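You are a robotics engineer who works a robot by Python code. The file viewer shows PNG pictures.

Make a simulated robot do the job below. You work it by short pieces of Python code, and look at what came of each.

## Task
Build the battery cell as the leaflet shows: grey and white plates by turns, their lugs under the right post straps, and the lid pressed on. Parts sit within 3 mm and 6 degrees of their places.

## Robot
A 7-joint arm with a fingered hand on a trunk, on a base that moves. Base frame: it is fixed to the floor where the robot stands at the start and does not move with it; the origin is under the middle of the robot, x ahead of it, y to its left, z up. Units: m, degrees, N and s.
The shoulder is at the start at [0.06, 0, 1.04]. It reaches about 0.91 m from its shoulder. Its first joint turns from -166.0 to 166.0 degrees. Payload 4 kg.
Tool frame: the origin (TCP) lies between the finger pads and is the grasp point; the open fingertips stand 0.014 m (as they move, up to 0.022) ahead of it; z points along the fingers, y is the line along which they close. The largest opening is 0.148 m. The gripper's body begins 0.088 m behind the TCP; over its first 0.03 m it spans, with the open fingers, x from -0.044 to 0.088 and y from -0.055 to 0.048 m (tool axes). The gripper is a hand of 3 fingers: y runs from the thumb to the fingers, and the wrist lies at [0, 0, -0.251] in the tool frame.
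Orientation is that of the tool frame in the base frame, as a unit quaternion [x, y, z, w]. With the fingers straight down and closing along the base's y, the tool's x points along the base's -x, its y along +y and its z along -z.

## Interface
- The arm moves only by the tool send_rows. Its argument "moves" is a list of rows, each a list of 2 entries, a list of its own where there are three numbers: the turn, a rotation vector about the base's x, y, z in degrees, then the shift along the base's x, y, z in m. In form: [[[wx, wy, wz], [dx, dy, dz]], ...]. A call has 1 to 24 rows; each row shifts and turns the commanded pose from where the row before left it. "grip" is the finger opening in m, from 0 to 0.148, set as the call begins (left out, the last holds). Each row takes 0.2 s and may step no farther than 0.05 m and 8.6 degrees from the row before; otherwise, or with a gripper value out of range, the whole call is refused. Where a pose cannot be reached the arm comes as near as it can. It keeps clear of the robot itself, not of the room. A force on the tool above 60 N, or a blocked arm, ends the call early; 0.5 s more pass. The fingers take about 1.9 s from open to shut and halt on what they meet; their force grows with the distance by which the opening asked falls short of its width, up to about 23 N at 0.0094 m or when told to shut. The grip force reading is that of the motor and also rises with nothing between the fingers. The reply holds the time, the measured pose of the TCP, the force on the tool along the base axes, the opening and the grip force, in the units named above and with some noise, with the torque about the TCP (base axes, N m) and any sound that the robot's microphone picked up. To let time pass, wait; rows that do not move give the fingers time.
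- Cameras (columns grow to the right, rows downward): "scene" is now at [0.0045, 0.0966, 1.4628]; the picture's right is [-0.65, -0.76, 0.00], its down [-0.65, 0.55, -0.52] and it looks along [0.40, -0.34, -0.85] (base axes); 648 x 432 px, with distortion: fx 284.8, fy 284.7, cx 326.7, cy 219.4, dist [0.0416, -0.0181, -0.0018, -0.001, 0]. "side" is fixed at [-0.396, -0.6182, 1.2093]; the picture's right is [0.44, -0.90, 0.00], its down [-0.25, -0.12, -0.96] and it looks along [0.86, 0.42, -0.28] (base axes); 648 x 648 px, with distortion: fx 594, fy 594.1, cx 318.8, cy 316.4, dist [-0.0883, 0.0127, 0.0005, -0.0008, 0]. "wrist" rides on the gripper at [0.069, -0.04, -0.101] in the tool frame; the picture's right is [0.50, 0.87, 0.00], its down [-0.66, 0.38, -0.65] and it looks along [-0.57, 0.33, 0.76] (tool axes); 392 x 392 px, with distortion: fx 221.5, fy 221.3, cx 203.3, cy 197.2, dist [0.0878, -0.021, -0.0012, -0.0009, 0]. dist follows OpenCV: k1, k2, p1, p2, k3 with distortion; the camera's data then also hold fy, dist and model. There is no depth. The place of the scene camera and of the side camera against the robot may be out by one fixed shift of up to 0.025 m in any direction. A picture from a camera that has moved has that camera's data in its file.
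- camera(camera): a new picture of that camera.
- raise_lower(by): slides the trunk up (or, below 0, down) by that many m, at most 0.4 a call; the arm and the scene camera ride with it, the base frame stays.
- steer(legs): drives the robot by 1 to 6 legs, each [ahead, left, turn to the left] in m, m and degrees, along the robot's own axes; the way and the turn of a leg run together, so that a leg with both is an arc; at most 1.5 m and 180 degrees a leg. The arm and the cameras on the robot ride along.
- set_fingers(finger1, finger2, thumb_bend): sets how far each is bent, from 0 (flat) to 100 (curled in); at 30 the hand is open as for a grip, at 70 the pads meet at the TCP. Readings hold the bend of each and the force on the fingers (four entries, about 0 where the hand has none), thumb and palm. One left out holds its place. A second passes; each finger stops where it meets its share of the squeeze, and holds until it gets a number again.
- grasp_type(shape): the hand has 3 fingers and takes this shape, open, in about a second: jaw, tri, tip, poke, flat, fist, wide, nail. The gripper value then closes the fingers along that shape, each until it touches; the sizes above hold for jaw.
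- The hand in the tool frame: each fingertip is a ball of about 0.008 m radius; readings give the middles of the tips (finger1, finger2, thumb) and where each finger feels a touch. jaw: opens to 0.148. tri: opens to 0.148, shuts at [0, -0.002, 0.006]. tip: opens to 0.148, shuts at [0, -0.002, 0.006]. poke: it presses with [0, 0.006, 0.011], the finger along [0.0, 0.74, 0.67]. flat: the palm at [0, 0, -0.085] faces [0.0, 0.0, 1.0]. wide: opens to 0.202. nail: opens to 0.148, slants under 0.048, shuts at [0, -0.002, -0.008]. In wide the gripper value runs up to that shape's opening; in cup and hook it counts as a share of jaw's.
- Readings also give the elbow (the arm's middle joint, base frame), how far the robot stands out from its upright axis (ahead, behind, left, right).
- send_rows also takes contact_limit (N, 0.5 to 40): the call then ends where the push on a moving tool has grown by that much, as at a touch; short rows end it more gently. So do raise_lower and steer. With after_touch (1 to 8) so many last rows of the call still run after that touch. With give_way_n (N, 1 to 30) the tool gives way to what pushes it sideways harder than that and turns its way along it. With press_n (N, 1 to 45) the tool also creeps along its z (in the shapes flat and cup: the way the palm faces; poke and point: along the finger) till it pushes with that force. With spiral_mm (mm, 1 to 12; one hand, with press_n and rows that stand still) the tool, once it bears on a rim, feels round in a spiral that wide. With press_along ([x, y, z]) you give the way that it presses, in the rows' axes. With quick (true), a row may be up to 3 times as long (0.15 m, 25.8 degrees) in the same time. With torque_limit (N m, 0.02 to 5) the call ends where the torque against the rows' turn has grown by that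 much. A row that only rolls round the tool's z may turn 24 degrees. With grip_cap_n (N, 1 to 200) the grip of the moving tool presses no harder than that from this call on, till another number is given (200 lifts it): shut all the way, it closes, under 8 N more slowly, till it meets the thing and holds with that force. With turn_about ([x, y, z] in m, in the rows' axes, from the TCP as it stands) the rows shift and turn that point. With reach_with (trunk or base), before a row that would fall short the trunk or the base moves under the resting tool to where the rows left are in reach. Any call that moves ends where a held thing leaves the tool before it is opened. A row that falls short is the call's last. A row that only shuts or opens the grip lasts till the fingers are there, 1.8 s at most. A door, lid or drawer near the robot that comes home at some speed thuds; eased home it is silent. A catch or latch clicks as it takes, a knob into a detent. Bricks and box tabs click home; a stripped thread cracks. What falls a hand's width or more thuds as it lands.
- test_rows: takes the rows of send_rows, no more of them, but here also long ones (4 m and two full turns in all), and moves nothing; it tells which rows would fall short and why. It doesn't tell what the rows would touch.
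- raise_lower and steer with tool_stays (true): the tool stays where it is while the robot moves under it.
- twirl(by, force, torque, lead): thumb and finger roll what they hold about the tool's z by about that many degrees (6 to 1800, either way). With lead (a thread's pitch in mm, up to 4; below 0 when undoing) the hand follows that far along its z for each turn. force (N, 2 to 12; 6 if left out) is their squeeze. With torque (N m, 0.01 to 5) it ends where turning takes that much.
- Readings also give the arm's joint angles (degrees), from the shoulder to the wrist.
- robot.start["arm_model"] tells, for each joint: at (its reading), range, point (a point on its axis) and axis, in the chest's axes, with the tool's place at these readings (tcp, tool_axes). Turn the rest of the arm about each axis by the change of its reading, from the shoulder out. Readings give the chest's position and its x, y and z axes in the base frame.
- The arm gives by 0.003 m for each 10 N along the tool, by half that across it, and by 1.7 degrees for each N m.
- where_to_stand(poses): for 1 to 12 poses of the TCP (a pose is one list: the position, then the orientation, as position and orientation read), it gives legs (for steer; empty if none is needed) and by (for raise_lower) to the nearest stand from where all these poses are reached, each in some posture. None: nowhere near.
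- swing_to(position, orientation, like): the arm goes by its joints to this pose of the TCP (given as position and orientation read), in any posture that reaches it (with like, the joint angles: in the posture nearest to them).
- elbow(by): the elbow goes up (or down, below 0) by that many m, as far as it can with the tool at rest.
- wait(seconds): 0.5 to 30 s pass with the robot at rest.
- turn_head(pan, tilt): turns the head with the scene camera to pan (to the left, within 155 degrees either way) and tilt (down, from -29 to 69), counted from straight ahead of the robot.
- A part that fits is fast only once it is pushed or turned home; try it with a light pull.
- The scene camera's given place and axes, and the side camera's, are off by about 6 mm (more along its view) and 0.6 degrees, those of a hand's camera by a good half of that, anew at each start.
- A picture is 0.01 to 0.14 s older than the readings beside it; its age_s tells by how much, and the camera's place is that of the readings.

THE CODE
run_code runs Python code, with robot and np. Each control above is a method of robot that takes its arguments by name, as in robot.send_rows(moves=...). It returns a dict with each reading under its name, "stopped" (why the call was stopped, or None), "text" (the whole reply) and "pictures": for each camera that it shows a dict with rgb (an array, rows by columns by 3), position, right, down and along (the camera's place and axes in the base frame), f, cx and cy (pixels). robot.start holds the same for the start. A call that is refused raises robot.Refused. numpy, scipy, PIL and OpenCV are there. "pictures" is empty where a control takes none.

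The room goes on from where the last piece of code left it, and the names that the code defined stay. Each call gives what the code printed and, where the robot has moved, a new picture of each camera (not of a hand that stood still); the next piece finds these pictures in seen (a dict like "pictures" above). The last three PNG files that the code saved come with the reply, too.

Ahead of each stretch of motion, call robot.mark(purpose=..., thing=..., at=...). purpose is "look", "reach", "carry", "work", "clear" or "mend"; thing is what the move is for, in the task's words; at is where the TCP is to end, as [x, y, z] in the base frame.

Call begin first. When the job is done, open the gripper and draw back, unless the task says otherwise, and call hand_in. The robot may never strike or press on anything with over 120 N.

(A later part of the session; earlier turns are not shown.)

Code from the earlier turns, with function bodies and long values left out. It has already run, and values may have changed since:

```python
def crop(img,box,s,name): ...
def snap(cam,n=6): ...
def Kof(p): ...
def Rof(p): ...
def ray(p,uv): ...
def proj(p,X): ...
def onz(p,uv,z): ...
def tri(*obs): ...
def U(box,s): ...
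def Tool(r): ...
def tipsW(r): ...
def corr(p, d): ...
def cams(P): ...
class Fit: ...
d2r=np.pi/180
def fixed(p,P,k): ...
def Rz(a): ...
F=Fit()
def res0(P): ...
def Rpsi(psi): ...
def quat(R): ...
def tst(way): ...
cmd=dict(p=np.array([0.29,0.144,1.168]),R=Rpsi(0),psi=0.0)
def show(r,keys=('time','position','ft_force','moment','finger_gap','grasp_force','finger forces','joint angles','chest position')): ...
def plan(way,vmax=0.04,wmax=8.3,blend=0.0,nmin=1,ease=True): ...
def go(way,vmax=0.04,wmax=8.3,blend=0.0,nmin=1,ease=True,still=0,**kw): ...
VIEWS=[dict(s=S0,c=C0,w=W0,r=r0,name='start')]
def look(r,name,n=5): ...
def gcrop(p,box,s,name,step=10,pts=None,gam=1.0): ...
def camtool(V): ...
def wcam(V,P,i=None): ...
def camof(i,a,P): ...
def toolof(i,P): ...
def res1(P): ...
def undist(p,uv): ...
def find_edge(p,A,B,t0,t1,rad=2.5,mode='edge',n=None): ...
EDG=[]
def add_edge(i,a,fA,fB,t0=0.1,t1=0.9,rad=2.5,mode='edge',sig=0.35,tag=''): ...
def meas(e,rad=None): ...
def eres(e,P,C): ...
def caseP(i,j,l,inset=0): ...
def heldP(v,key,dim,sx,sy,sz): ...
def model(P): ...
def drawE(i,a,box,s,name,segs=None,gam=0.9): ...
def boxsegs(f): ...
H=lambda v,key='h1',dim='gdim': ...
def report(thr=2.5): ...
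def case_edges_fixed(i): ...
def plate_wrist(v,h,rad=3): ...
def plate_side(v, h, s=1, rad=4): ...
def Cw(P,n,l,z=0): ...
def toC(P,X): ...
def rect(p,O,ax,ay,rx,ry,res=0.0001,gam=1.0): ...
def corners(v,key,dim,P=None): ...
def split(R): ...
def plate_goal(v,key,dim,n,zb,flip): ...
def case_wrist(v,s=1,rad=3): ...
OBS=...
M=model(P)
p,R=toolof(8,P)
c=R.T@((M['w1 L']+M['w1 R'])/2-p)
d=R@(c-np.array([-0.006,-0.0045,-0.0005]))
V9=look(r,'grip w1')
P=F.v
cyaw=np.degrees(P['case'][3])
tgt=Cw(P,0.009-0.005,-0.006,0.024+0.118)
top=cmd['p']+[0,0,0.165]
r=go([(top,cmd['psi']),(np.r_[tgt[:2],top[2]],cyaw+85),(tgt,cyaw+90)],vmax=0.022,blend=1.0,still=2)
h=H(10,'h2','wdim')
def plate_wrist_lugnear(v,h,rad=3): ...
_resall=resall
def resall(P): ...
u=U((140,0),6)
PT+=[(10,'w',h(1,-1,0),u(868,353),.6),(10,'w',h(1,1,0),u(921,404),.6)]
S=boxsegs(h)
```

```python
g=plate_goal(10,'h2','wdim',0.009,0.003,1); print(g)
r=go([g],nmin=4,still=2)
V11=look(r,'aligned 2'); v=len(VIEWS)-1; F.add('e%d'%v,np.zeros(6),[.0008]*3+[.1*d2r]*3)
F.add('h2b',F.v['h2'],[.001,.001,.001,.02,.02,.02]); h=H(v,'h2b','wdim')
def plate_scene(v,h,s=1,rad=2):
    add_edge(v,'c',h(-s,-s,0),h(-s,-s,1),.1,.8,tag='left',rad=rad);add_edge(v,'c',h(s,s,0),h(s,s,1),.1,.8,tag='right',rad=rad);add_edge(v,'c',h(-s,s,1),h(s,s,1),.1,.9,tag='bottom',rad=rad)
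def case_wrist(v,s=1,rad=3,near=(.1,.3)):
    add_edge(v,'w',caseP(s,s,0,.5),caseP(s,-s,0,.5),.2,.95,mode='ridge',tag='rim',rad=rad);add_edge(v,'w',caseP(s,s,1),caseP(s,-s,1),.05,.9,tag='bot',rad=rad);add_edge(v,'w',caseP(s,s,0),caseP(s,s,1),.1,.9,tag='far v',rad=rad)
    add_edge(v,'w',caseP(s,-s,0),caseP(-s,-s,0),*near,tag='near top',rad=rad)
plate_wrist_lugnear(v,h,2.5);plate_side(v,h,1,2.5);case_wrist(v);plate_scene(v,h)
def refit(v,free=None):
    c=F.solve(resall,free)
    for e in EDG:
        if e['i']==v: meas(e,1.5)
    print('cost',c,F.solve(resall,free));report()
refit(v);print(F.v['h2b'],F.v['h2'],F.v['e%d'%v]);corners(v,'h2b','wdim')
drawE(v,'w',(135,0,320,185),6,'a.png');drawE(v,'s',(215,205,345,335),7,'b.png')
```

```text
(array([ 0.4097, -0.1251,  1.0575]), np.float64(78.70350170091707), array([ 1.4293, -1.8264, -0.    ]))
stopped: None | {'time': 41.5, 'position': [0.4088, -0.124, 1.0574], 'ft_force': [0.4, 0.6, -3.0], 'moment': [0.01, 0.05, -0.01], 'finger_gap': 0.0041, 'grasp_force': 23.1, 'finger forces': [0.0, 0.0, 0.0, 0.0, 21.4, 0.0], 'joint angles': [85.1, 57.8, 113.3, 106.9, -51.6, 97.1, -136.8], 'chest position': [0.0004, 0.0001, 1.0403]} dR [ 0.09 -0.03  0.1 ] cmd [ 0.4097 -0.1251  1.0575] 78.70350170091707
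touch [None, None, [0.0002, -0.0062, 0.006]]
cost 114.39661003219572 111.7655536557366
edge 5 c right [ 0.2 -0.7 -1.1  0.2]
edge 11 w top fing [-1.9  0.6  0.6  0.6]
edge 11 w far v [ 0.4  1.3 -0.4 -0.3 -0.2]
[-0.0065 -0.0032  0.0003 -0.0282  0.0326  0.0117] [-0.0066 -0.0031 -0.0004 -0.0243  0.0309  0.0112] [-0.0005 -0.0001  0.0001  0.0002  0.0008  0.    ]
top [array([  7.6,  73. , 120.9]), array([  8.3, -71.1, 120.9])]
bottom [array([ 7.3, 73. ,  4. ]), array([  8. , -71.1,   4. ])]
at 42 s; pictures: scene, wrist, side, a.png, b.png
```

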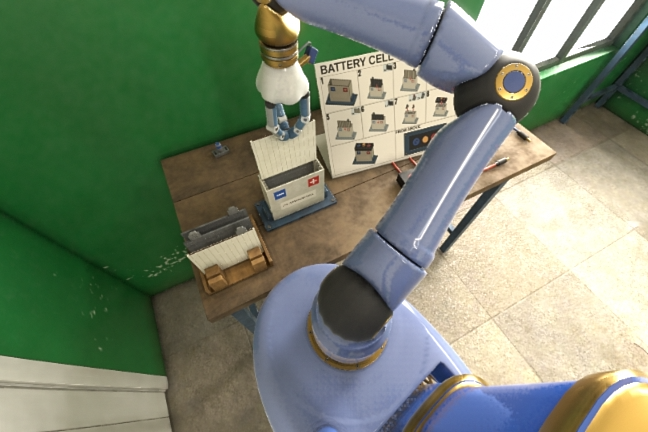

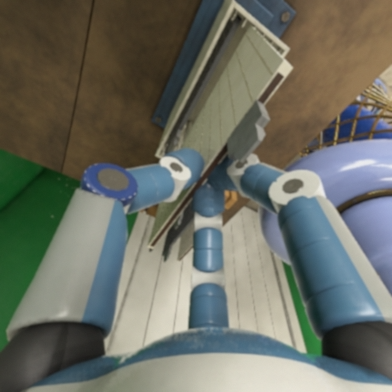

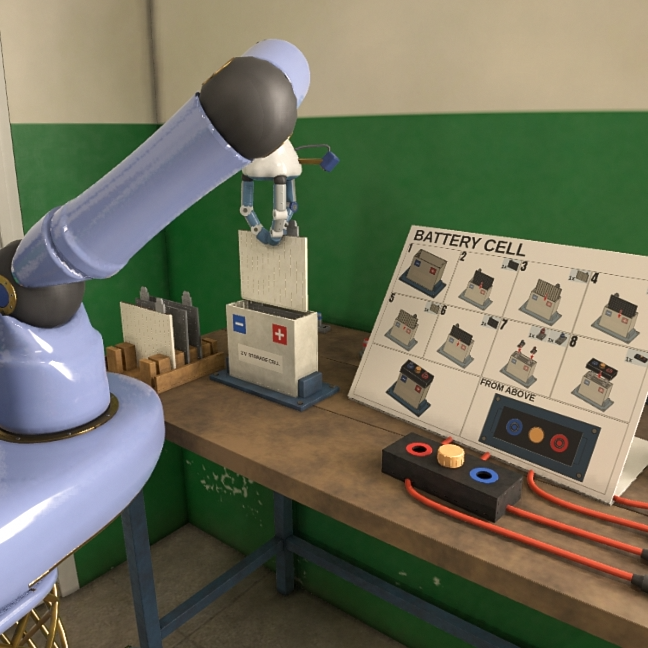

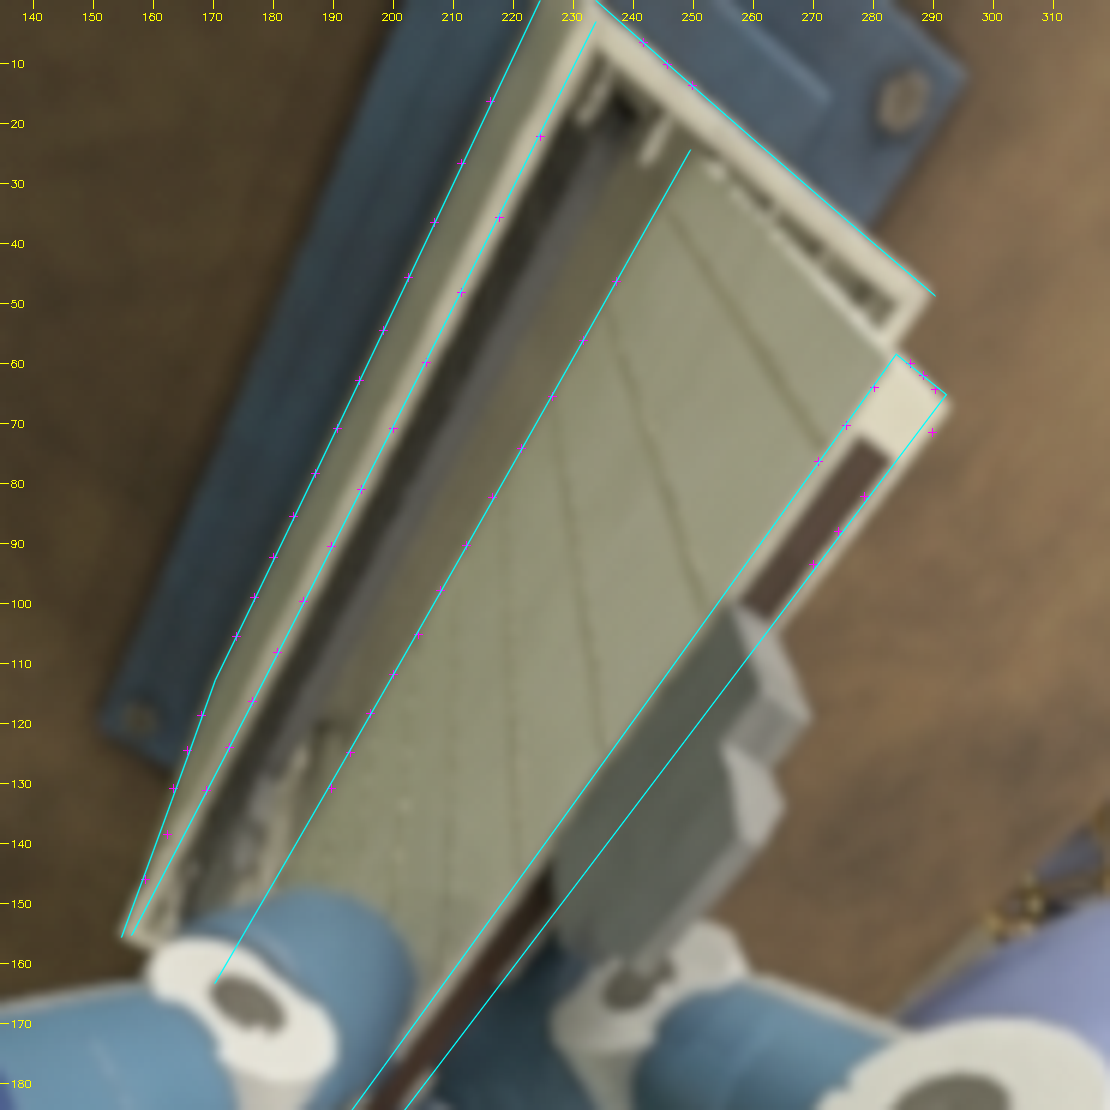

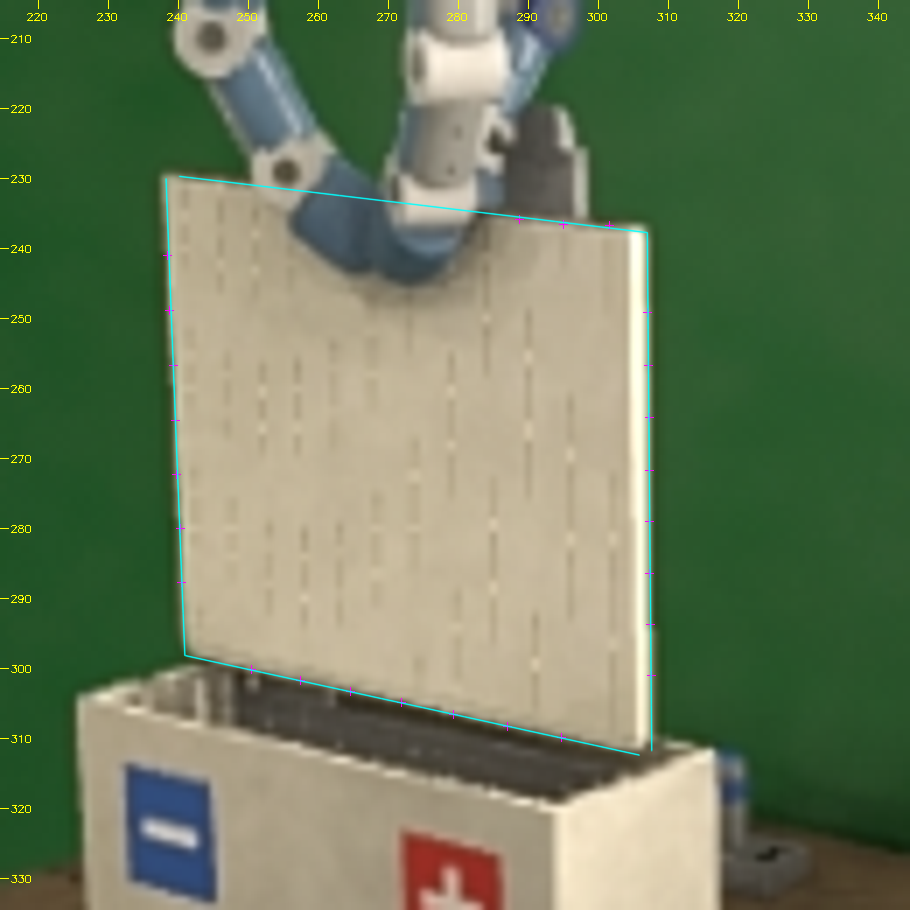

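```python
EDG[:]=[e for e in EDG if not(e['i']==11 and e['tag'] in('top fing','far v'))]
F.solve(resall);corners(11,'h2b','wdim')
def insert(v,key,dim,n,flip,zend=0.9518):
    g=plate_goal(v,key,dim,n,0.002,flip); print(g)
    b=g[0].copy(); b[2]=zend
    rows1,end=plan([g],nmin=2); cmd.update(end)
    rows2,end=plan([(b,g[1],g[2])],vmax=0.012); cmd.update(end)
    r=robot.send_rows(moves=rows1+rows2+[[[0,0,0],[0,0,0]]]*2,contact_limit=4)
    if r['stopped']: print(r['text']); cmd['p']=np.array(r['position'])
    show(r); print(r.get('mean force')); return r
r=insert(11,'h2b','wdim',0.009,1)
V12=look(r,'in 2')
gcrop(V12['w'],(110,0,392,280),4,'a.png',gam=0.9)
```

```text
top [array([  7.4,  72.7, 121.1]), array([  8. , -71.1, 121. ])]
bottom [array([ 7.1, 72.7,  4.4]), array([  7.7, -71. ,   4.3])]
(array([ 0.4107, -0.1261,  1.0552]), np.float64(78.48169109639903), array([ 1.3561, -1.9648, -0.    ]))
stopped: None | {'time': 46.6, 'position': [0.4097, -0.1247, 0.9508], 'ft_force': [0.6, 0.0, -2.6], 'moment': [0.01, -0.04, 0.01], 'finger_gap': 0.0041, 'grasp_force': 22.8, 'finger forces': [0.1, 0.0, 0.0, 0.0, 21.2, 0.1], 'joint angles': [85.4, 63.7, 102.6, 118.9, -61.2, 85.2, -132.7], 'chest position': [0.0003, 0.0001, 1.0403]} dR [ 0.08  0.03 -0.09] cmd [ 0.4107 -0.1261  0.9518] 78.48169109639903
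touch [None, None, [-0.0001, -0.006, 0.005]]
[-0.43, -0.1, -3.0]
at 47 s; pictures: scene, wrist, side, a.png
```

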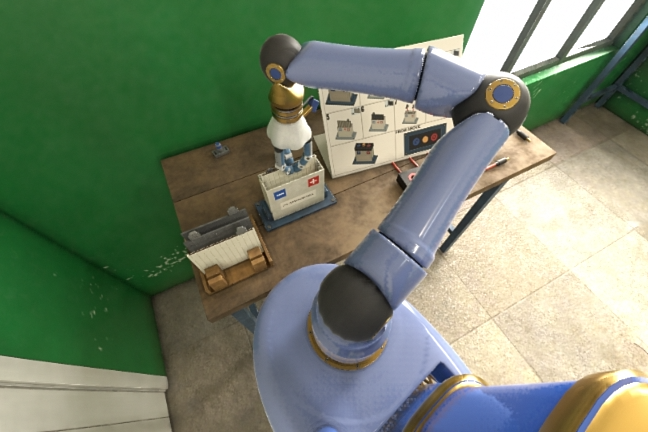

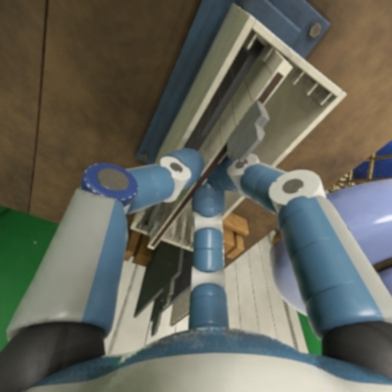

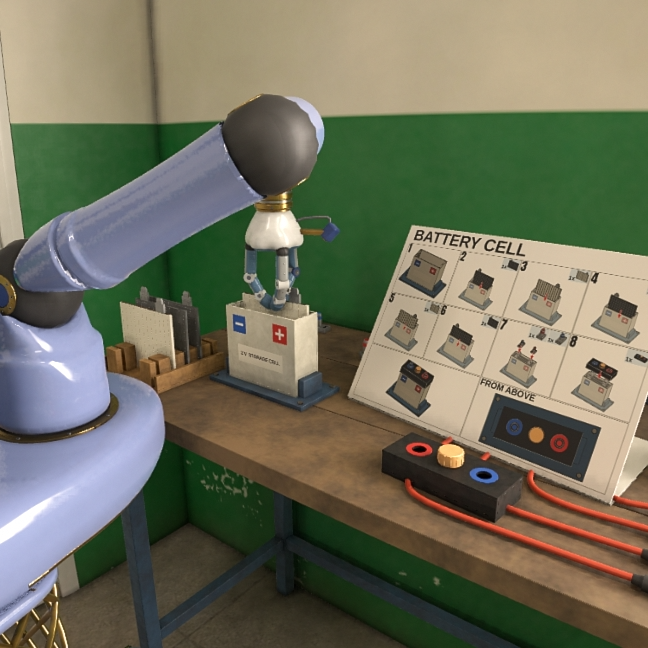

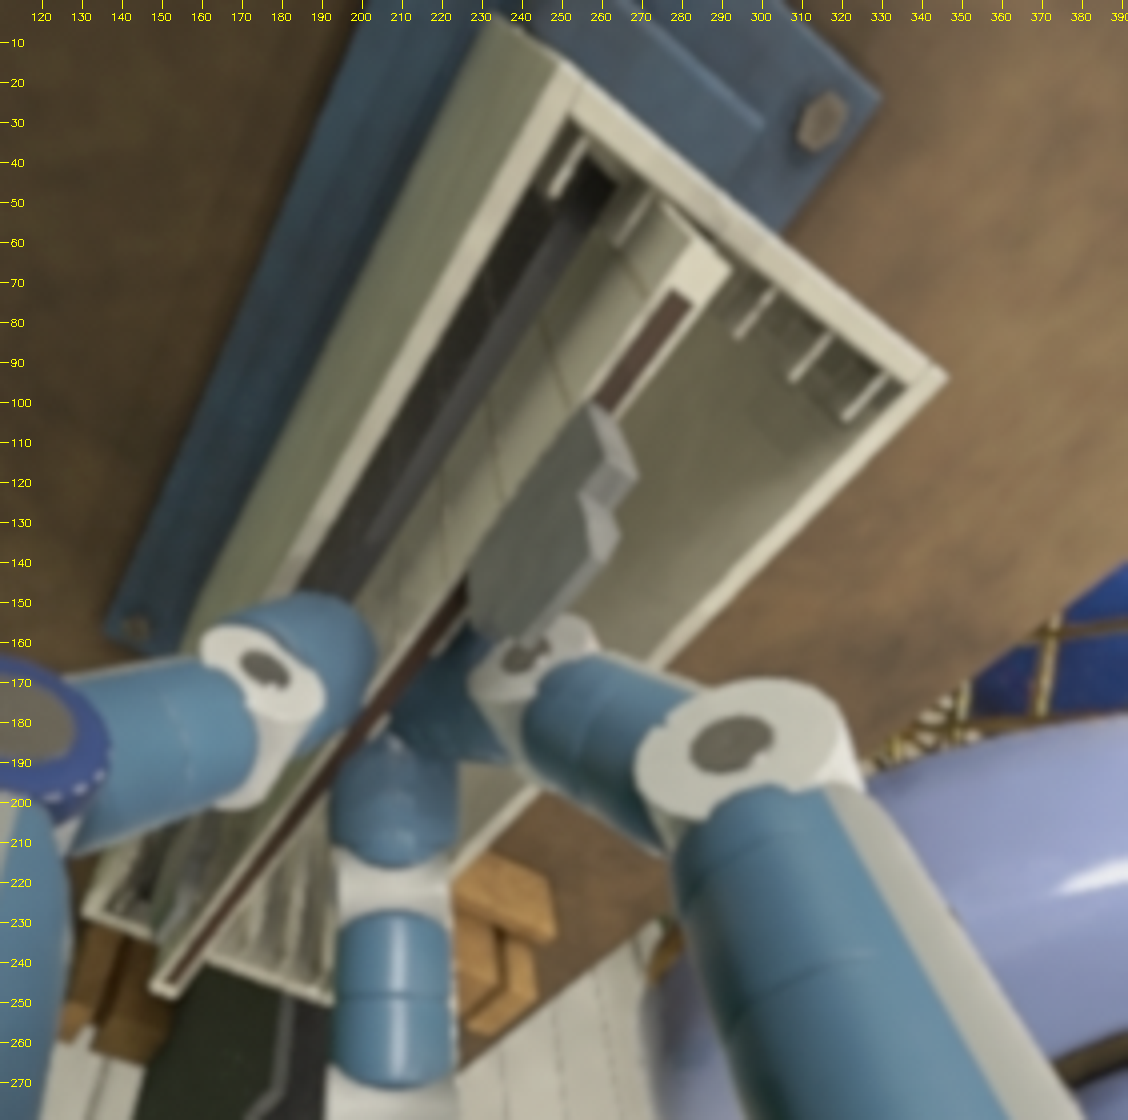

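```python
robot.mark(purpose='clear',thing='white plate 1',at=(cmd['p']+[0,0,.04]).tolist())
r=robot.send_rows(moves=[[[0,0,0],[0,0,0]]],grip=0.021); show(r)
V13=look(r,'released 2',3)
P=F.v; M=model(P); rn=Rz(P['rack'][3])[:,0]; rl=Rz(P['rack'][3])[:,1]
c=(M['g2 L']+M['g2 R'])/2-rn*0.002-rl*0.008
psi=np.degrees(P['rack'][3])+90
robot.mark(purpose='reach',thing='grey plate 2',at=c.tolist())
r=go([(cmd['p']+[0,0,.05],cmd['psi']),(c+[0,0,.075],psi),(c+[0,0,.035],psi)],vmax=0.028,blend=1.0,still=1)
V14=look(r,'hover g2')
for i in (12,13,14): F.add('e%d'%i,np.zeros(6),[.0008]*3+[.1*d2r]*3)
mp=np.array([M[k] for k in M])
gcrop(V13['w'],(110,0,392,280),3,'a.png',gam=0.9)
gcrop(V14['w'],(110,0,392,280),4,'b.png',gam=0.7,pts=proj(camof(14,'w',F.v),mp))
```

```text
stopped: None | {'time': 48.0, 'position': [0.4096, -0.1247, 0.9507], 'ft_force': [-1.4, 0.7, 1.5], 'moment': [-0.04, 0.01, -0.03], 'finger_gap': 0.0207, 'grasp_force': 0.1, 'finger forces': [0.0, 0.0, 0.0, 0.0, 1.4, 0.0], 'joint angles': [85.4, 63.7, 102.6, 118.9, -61.2, 85.1, -132.7], 'chest position': [0.0001, 0.0002, 1.0403]} dR [ 0.15 -0.06 -0.01] cmd [ 0.4107 -0.1261  0.9518] 78.48169109639903
touch [None, None, [0.0052, -0.0186, 0.0144]]
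stopped: None | {'time': 50.8, 'position': [0.4011, 0.0842, 0.9577], 'ft_force': [-0.7, 0.1, 0.1], 'moment': [0.01, -0.01, -0.01], 'finger_gap': 0.0198, 'grasp_force': 0.0, 'finger forces': [0.0, 0.1, 0.0, 0.1, 0.0, 0.0], 'joint angles': [55.7, 49.3, 98.5, 120.6, -50.5, 76.3, -104.9], 'chest position': [0.0002, 0.0, 1.0386]} dR [ 0.  0. -0.] cmd [0.4022 0.0845 0.9598] 78.07125546323984
at 51 s; pictures: scene, wrist, side, a.png, b.png
```

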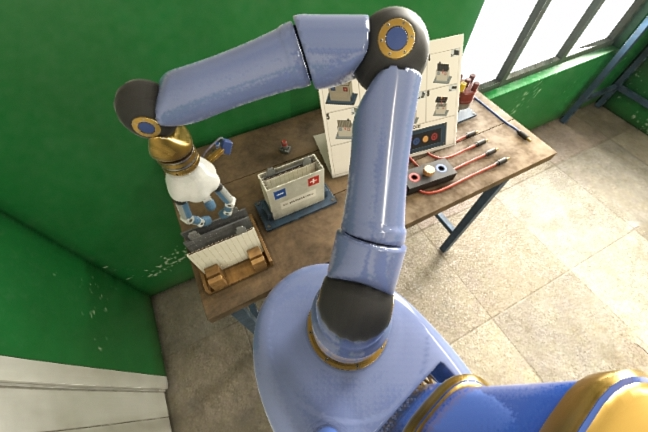

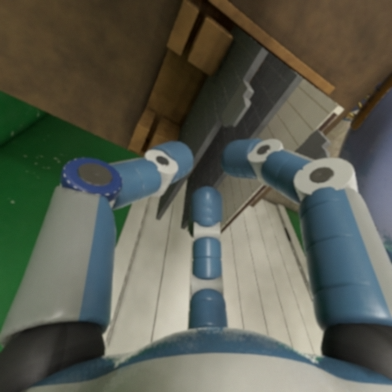

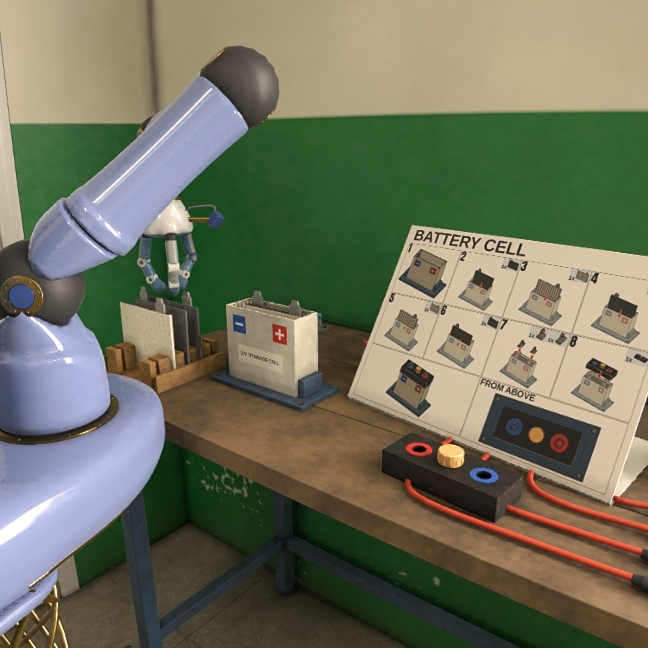

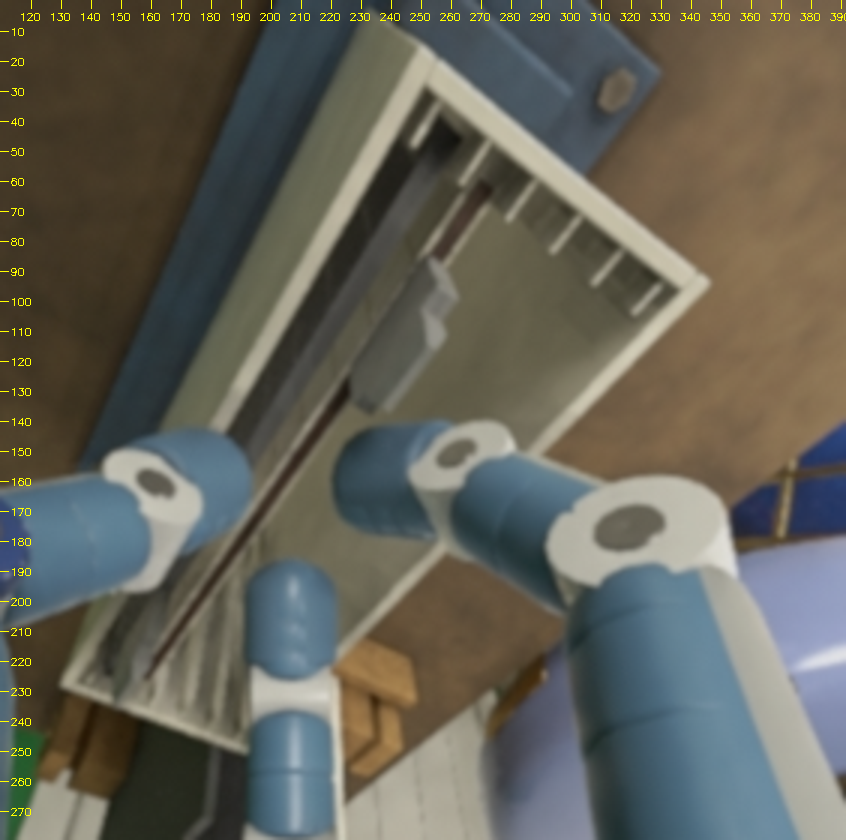

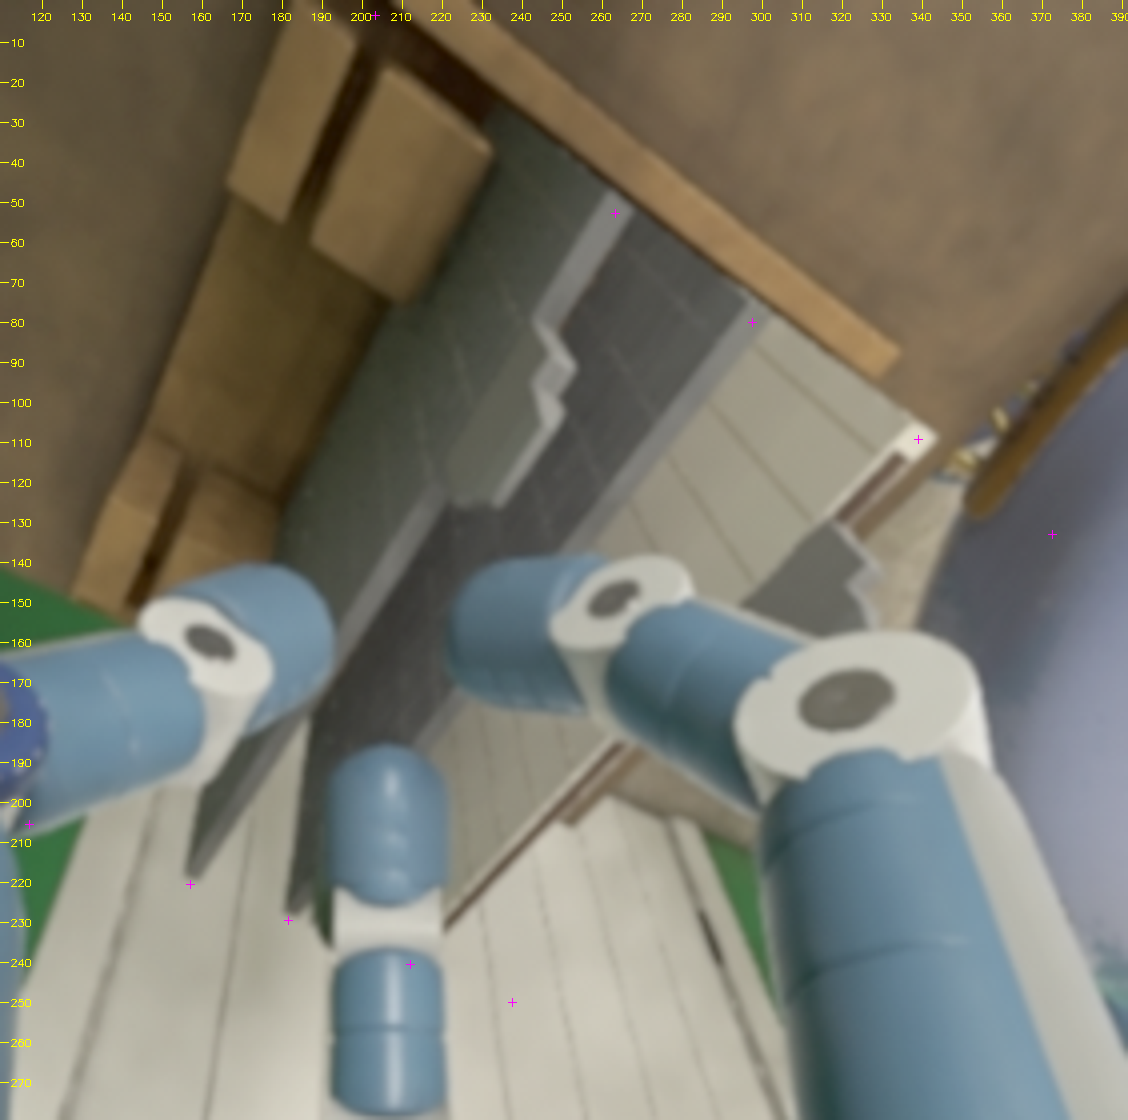

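```python
u=U((110,0),4)
OBS+=[(14,'w','g2 R',u(622,200),.6),(14,'w','g2 L',u(191,876),.7),(14,'w','g1 R',u(761,305),.8),(14,'w','g1 L',u(291,912),.8),(14,'w','w2 R',u(926,429),.6)]
print(F.solve(resall));report()
P=F.v;M=model(P);p,R=toolof(14,P)
for k in ['g2','g1']: print(k,R.T@(M[k+' L']-p),R.T@(M[k+' R']-p))
print(P['e14'],P['px'])
c=R.T@((M['g2 L']+M['g2 R'])/2-p)
d=R@(c-np.array([-0.008,-0.002,-0.0002])); print(d)
```

```text
98.03953947056179
edge 5 c right [ 0.2 -0.7 -1.1  0.1]
g2 [-0.0781 -0.0032  0.0334] [ 0.0639 -0.0031  0.0334]
g1 [-0.0783  0.0209  0.0334] [0.0637 0.021  0.0334]
[ 0.0002  0.0013  0.0004  0.0005 -0.0001  0.0003] [-0.0605 -0.0302  0.0024  0.0265  0.0617]
[ 0.001  -0.0011 -0.0336]
at 51 s; pictures: none, as the robot has not moved
```

```python
tgt=cmd['p']+d
r=go([(cmd['p']+d*[1,1,.4],cmd['psi']),(tgt,cmd['psi'])],vmax=0.012,contact_limit=4)
if not r['stopped']:
    r=robot.send_rows(moves=[[[0,0,0],[0,0,0]]]*2,grip=0.0); show(r)
V15=look(r,'grip g2',3)
gcrop(V15['w'],(110,0,392,280),4,'a.png',gam=0.7)
```

```text
stopped: None | {'time': 52.5, 'position': [0.4016, 0.0841, 0.9246], 'ft_force': [0.0, -0.1, -0.4], 'moment': [-0.03, -0.03, 0.0], 'finger_gap': 0.0198, 'grasp_force': 0.0, 'finger forces': [0.0, 0.0, 0.0, 0.0, 0.1, 0.1], 'joint angles': [54.2, 50.5, 93.9, 123.3, -54.0, 72.2, -103.3], 'chest position': [0.0001, -0.0001, 1.0386]} dR [ 0.  0. -0.] cmd [0.4032 0.0835 0.9262] 78.07125546323984
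stopped: None | {'time': 54.1, 'position': [0.4016, 0.084, 0.9244], 'ft_force': [-0.4, -0.5, -0.2], 'moment': [-0.03, -0.02, -0.01], 'finger_gap': 0.0046, 'grasp_force': 23.0, 'finger forces': [7.4, 0.0, 0.0, 0.0, 7.0, 0.0], 'joint angles': [54.2, 50.5, 93.9, 123.3, -54.0, 72.2, -103.2], 'chest position': [0.0001, -0.0001, 1.0386]} dR [ 0.  0. -0.] cmd [0.4032 0.0835 0.9262] 78.07125546323984
touch [[0.0023, 0.0012, 0.0053], None, [0.0, -0.0064, 0.0063]]
at 54 s; pictures: scene, wrist, side, a.png
```

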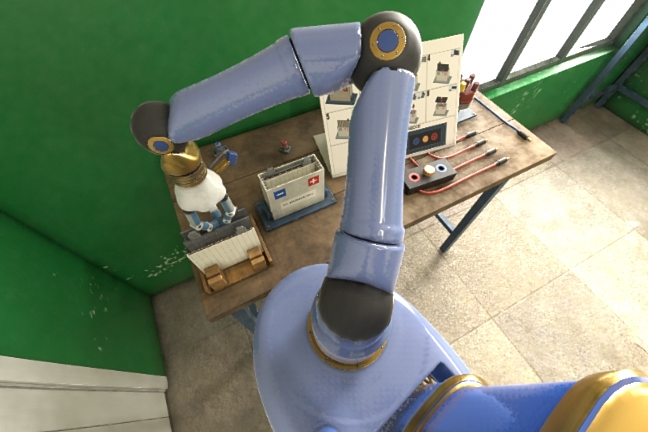

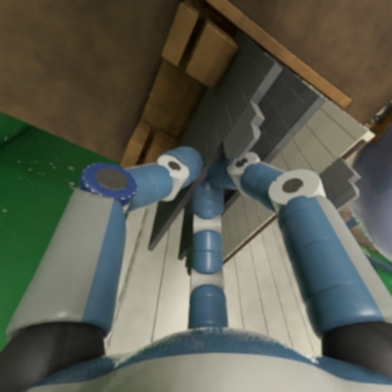

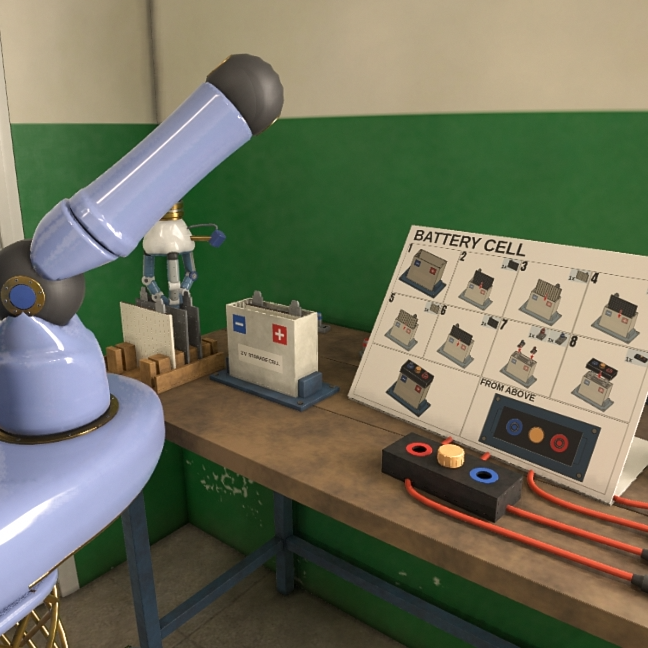

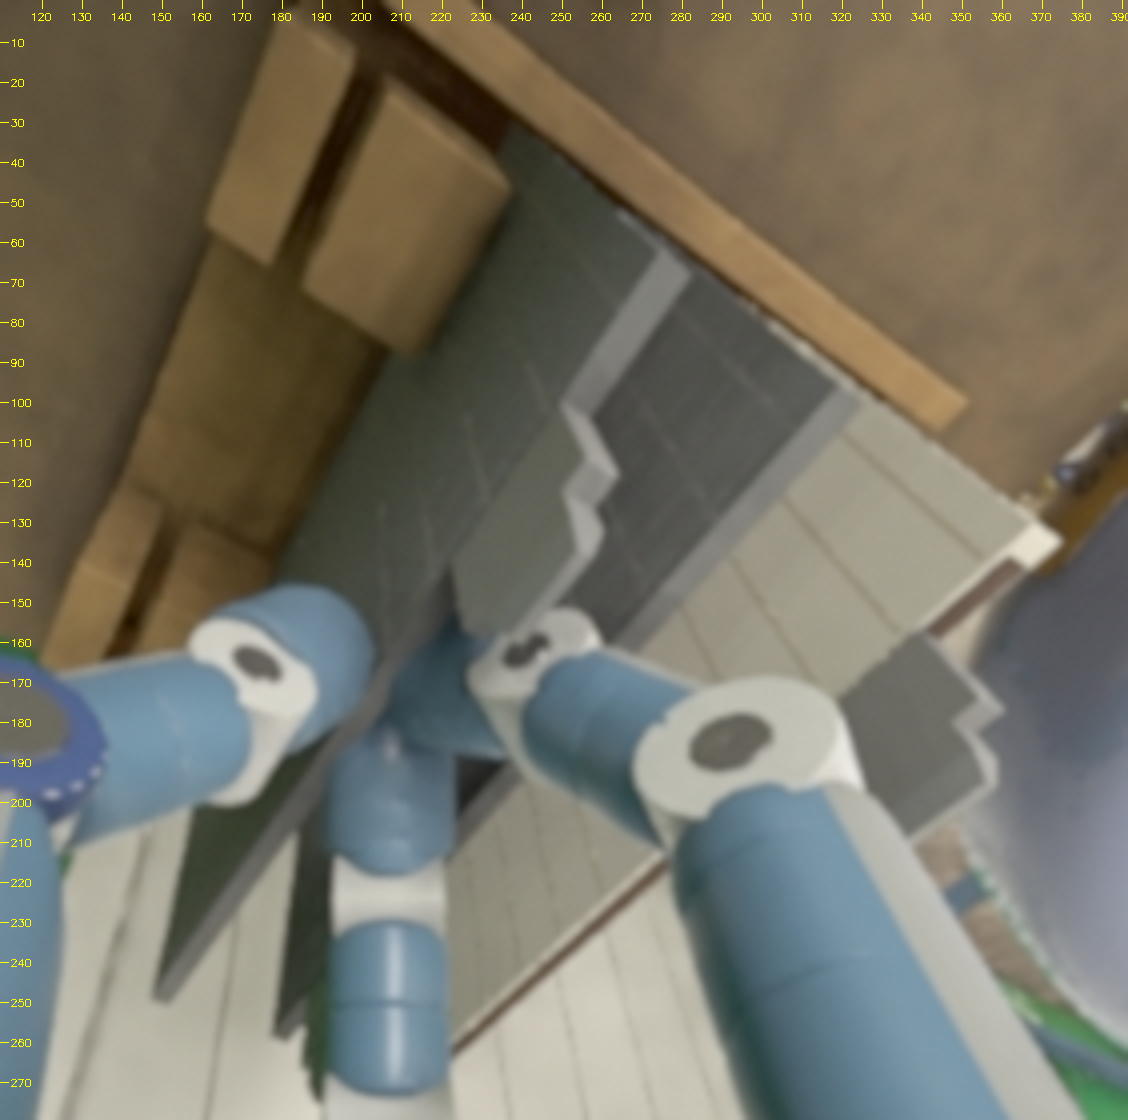

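```python
P=F.v; cyaw=np.degrees(P['case'][3])
tgt=Cw(P,0.004,0.008,0.027+0.118)
robot.mark(purpose='carry',thing='grey plate 2',at=Cw(P,0.004,0.008,0.017).tolist())
top=cmd['p']+[0,0,0.165]
r=go([(top,cmd['psi']),(np.r_[tgt[:2],top[2]],cyaw-85),(tgt,cyaw-90)],vmax=0.022,blend=1.0,still=2)
V16=look(r,'hover slot3'); v=len(VIEWS)-1
for i in (15,16): F.add('e%d'%i,np.zeros(6),[.0008]*3+[.1*d2r]*3)
F.add('h3',[-0.008,-0.004,-0.001,0,0.03,0],[.003,.001,.003,.03,.03,.03]); h=H(v,'h3','gdim')
S=boxsegs(caseP)+boxsegs(h)
drawE(v,'w',(135,0,320,260),4.4,'a.png',S);drawE(v,'s',(215,195,345,335),7,'b.png',S)
```

```text
stopped: None | {'time': 61.4, 'position': [0.4085, -0.1103, 1.0797], 'ft_force': [-0.3, 0.4, -2.6], 'moment': [0.02, -0.03, 0.02], 'finger_gap': 0.0057, 'grasp_force': 23.1, 'finger forces': [0.1, 0.0, 0.0, 0.1, 20.4, 0.0], 'joint angles': [95.0, 8.7, 84.5, 103.0, -9.1, 76.6, 3.6], 'chest position': [0.0013, 0.0009, 1.0399]} dR [-0.13  0.34  0.12] cmd [ 0.4104 -0.1106  1.0814] -102.1363336086424
touch [None, None, [-0.0001, -0.0054, 0.0051]]
at 61 s; pictures: scene, wrist, side, a.png, b.png
```

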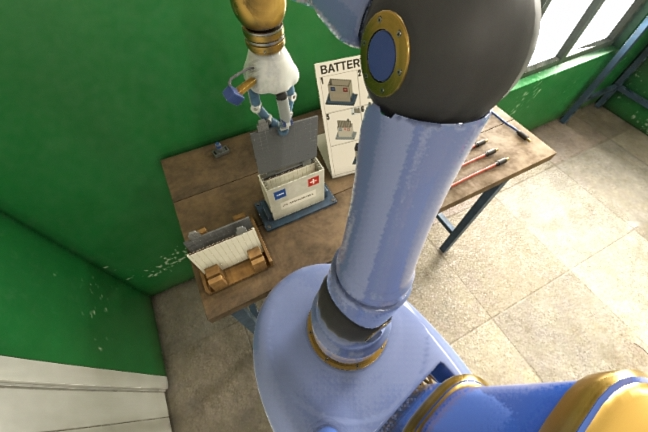

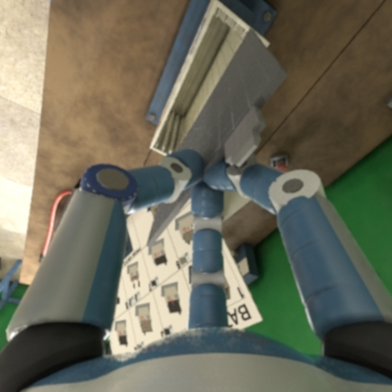

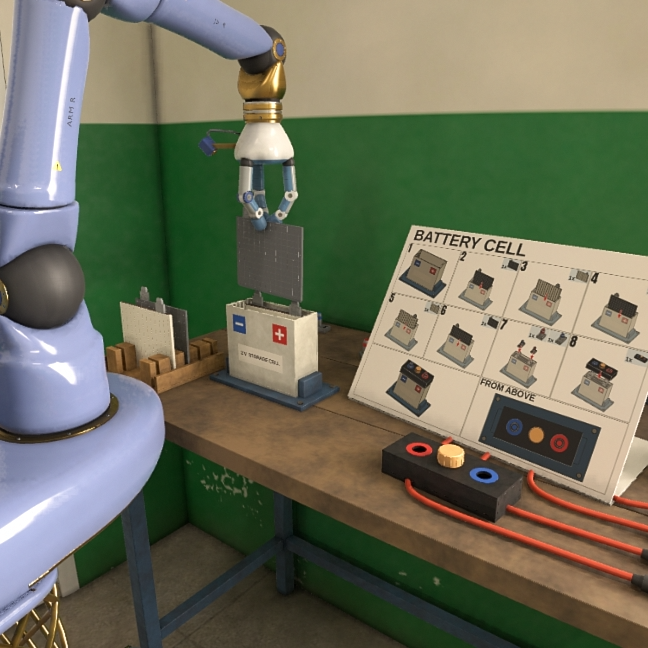

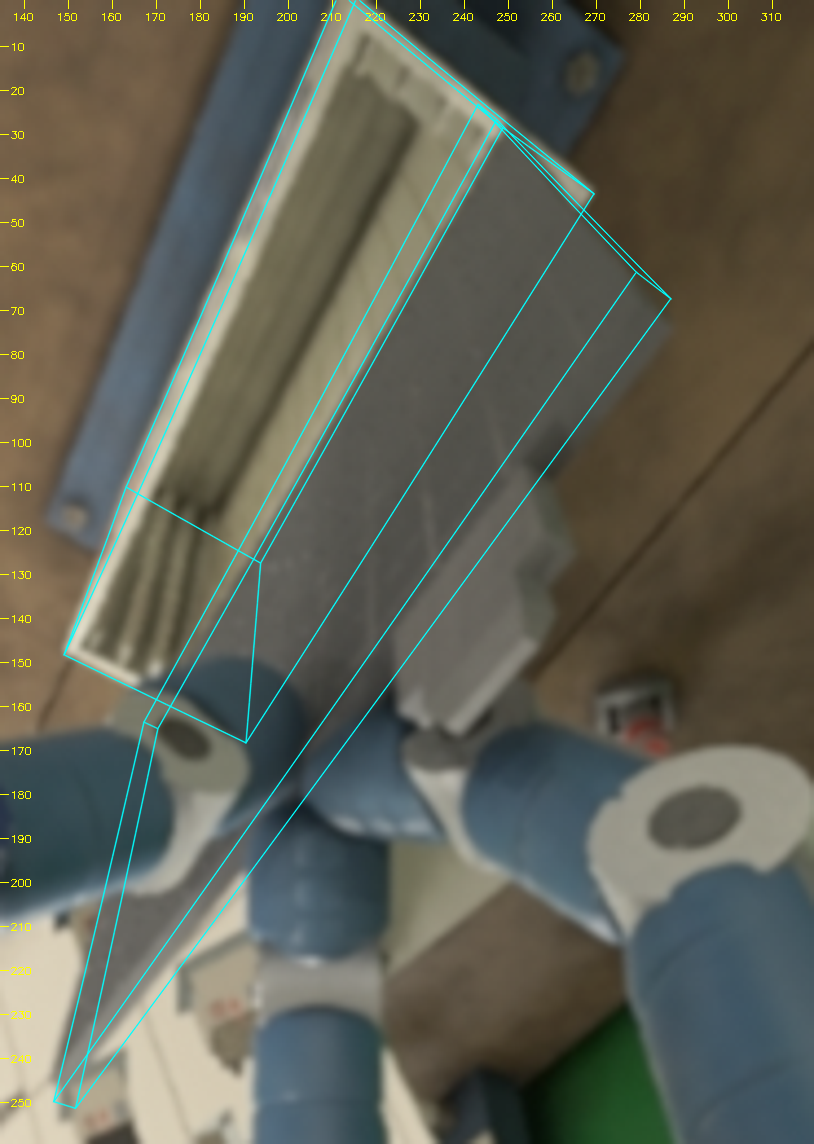

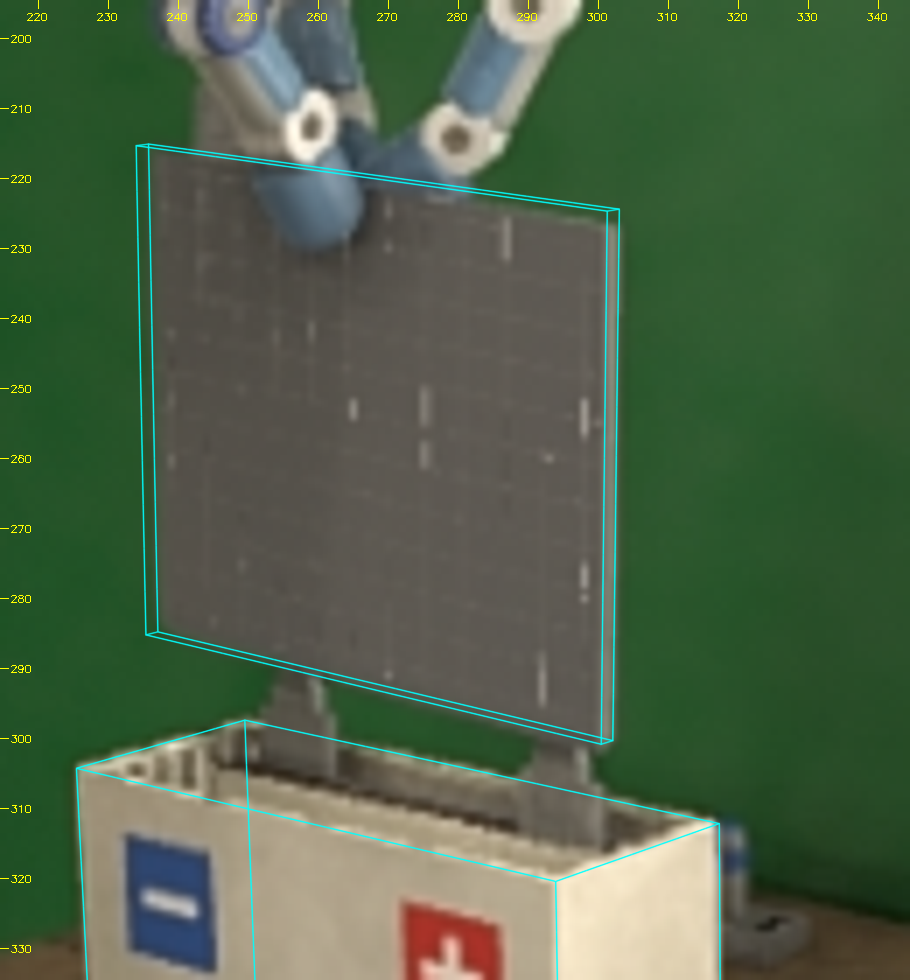

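```python
F.v['h3']=np.array([-0.009,-0.0035,0.0005,-0.035,0.045,0.02]); F.pr['h3']=(F.v['h3'].copy(),np.array([.003,.001,.003,.03,.03,.03]))
u=U((135,0),4.4)
PT+=[(v,'w',h(1,1,0),u(676,330),.8)]
add_edge(v,'w',h(1,-1,1),h(-1,-1,1),.08,.7,tag='bottom',rad=4)
add_edge(v,'w',h(1,1,0),h(-1,1,0),.7,.97,tag='top fing far',rad=4)
add_edge(v,'w',h(-1,-1,0),h(-1,-1,1),.02,.3,tag='far v',rad=3)
plate_side(v,h,-1,3.5);case_wrist(v,-1);add_edge(v,'w',caseP(-1,-1,0),caseP(1,-1,0),.03,.25,tag='far top');plate_scene(v,h,-1,2.5)
EDG[:]=[e for e in EDG if not(e['i']==v and e['a']=='w' and e['tag'] in('rim','bot') or (e['i']==v and e['tag']=='far v' and e['t0']==.1))]
add_edge(v,'w',caseP(-1,-1,0,1),caseP(-1,1,0,1),.1,.9,tag='rim in',rad=2.5)
add_edge(v,'w',caseP(-1,-1,1),caseP(-1,1,1),.05,.9,tag='bot',rad=2.5)
OBS.append((v,'w','screw BL',u(581,73),.6));OBS.append((v,'w','screw FR',u(74,516),.6))
refit(v);print(F.v['h3'],F.sd['h3'],F.v['e%d'%v]);corners(v,'h3','gdim')
drawE(v,'w',(135,0,320,260),4.4,'a.png');drawE(v,'s',(215,195,345,335),7,'b.png');drawE(v,'c',(235,100,345,200),8,'c.png')
```

```text
cost 123.057673532897 111.65577972989354
edge 5 c right [ 0.2 -0.8 -1.2  0.1]
edge 16 c right [ 0.2  0.3  0.4 -1.4]
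[-0.0094 -0.0038  0.0011 -0.0312  0.0507  0.028 ] [0.0004 0.0003 0.0007 0.0026 0.0047 0.0032] [-0.0002 -0.0002  0.0002 -0.0001 -0.0012 -0.    ]
top [array([ -3.7, -73.5, 139. ]), array([  0. ,  69.9, 145.9])]
bottom [array([ -0.4, -68. ,  21.3]), array([ 3.3, 75.4, 28.2])]
at 61 s; pictures: a.png, b.png, c.png
```

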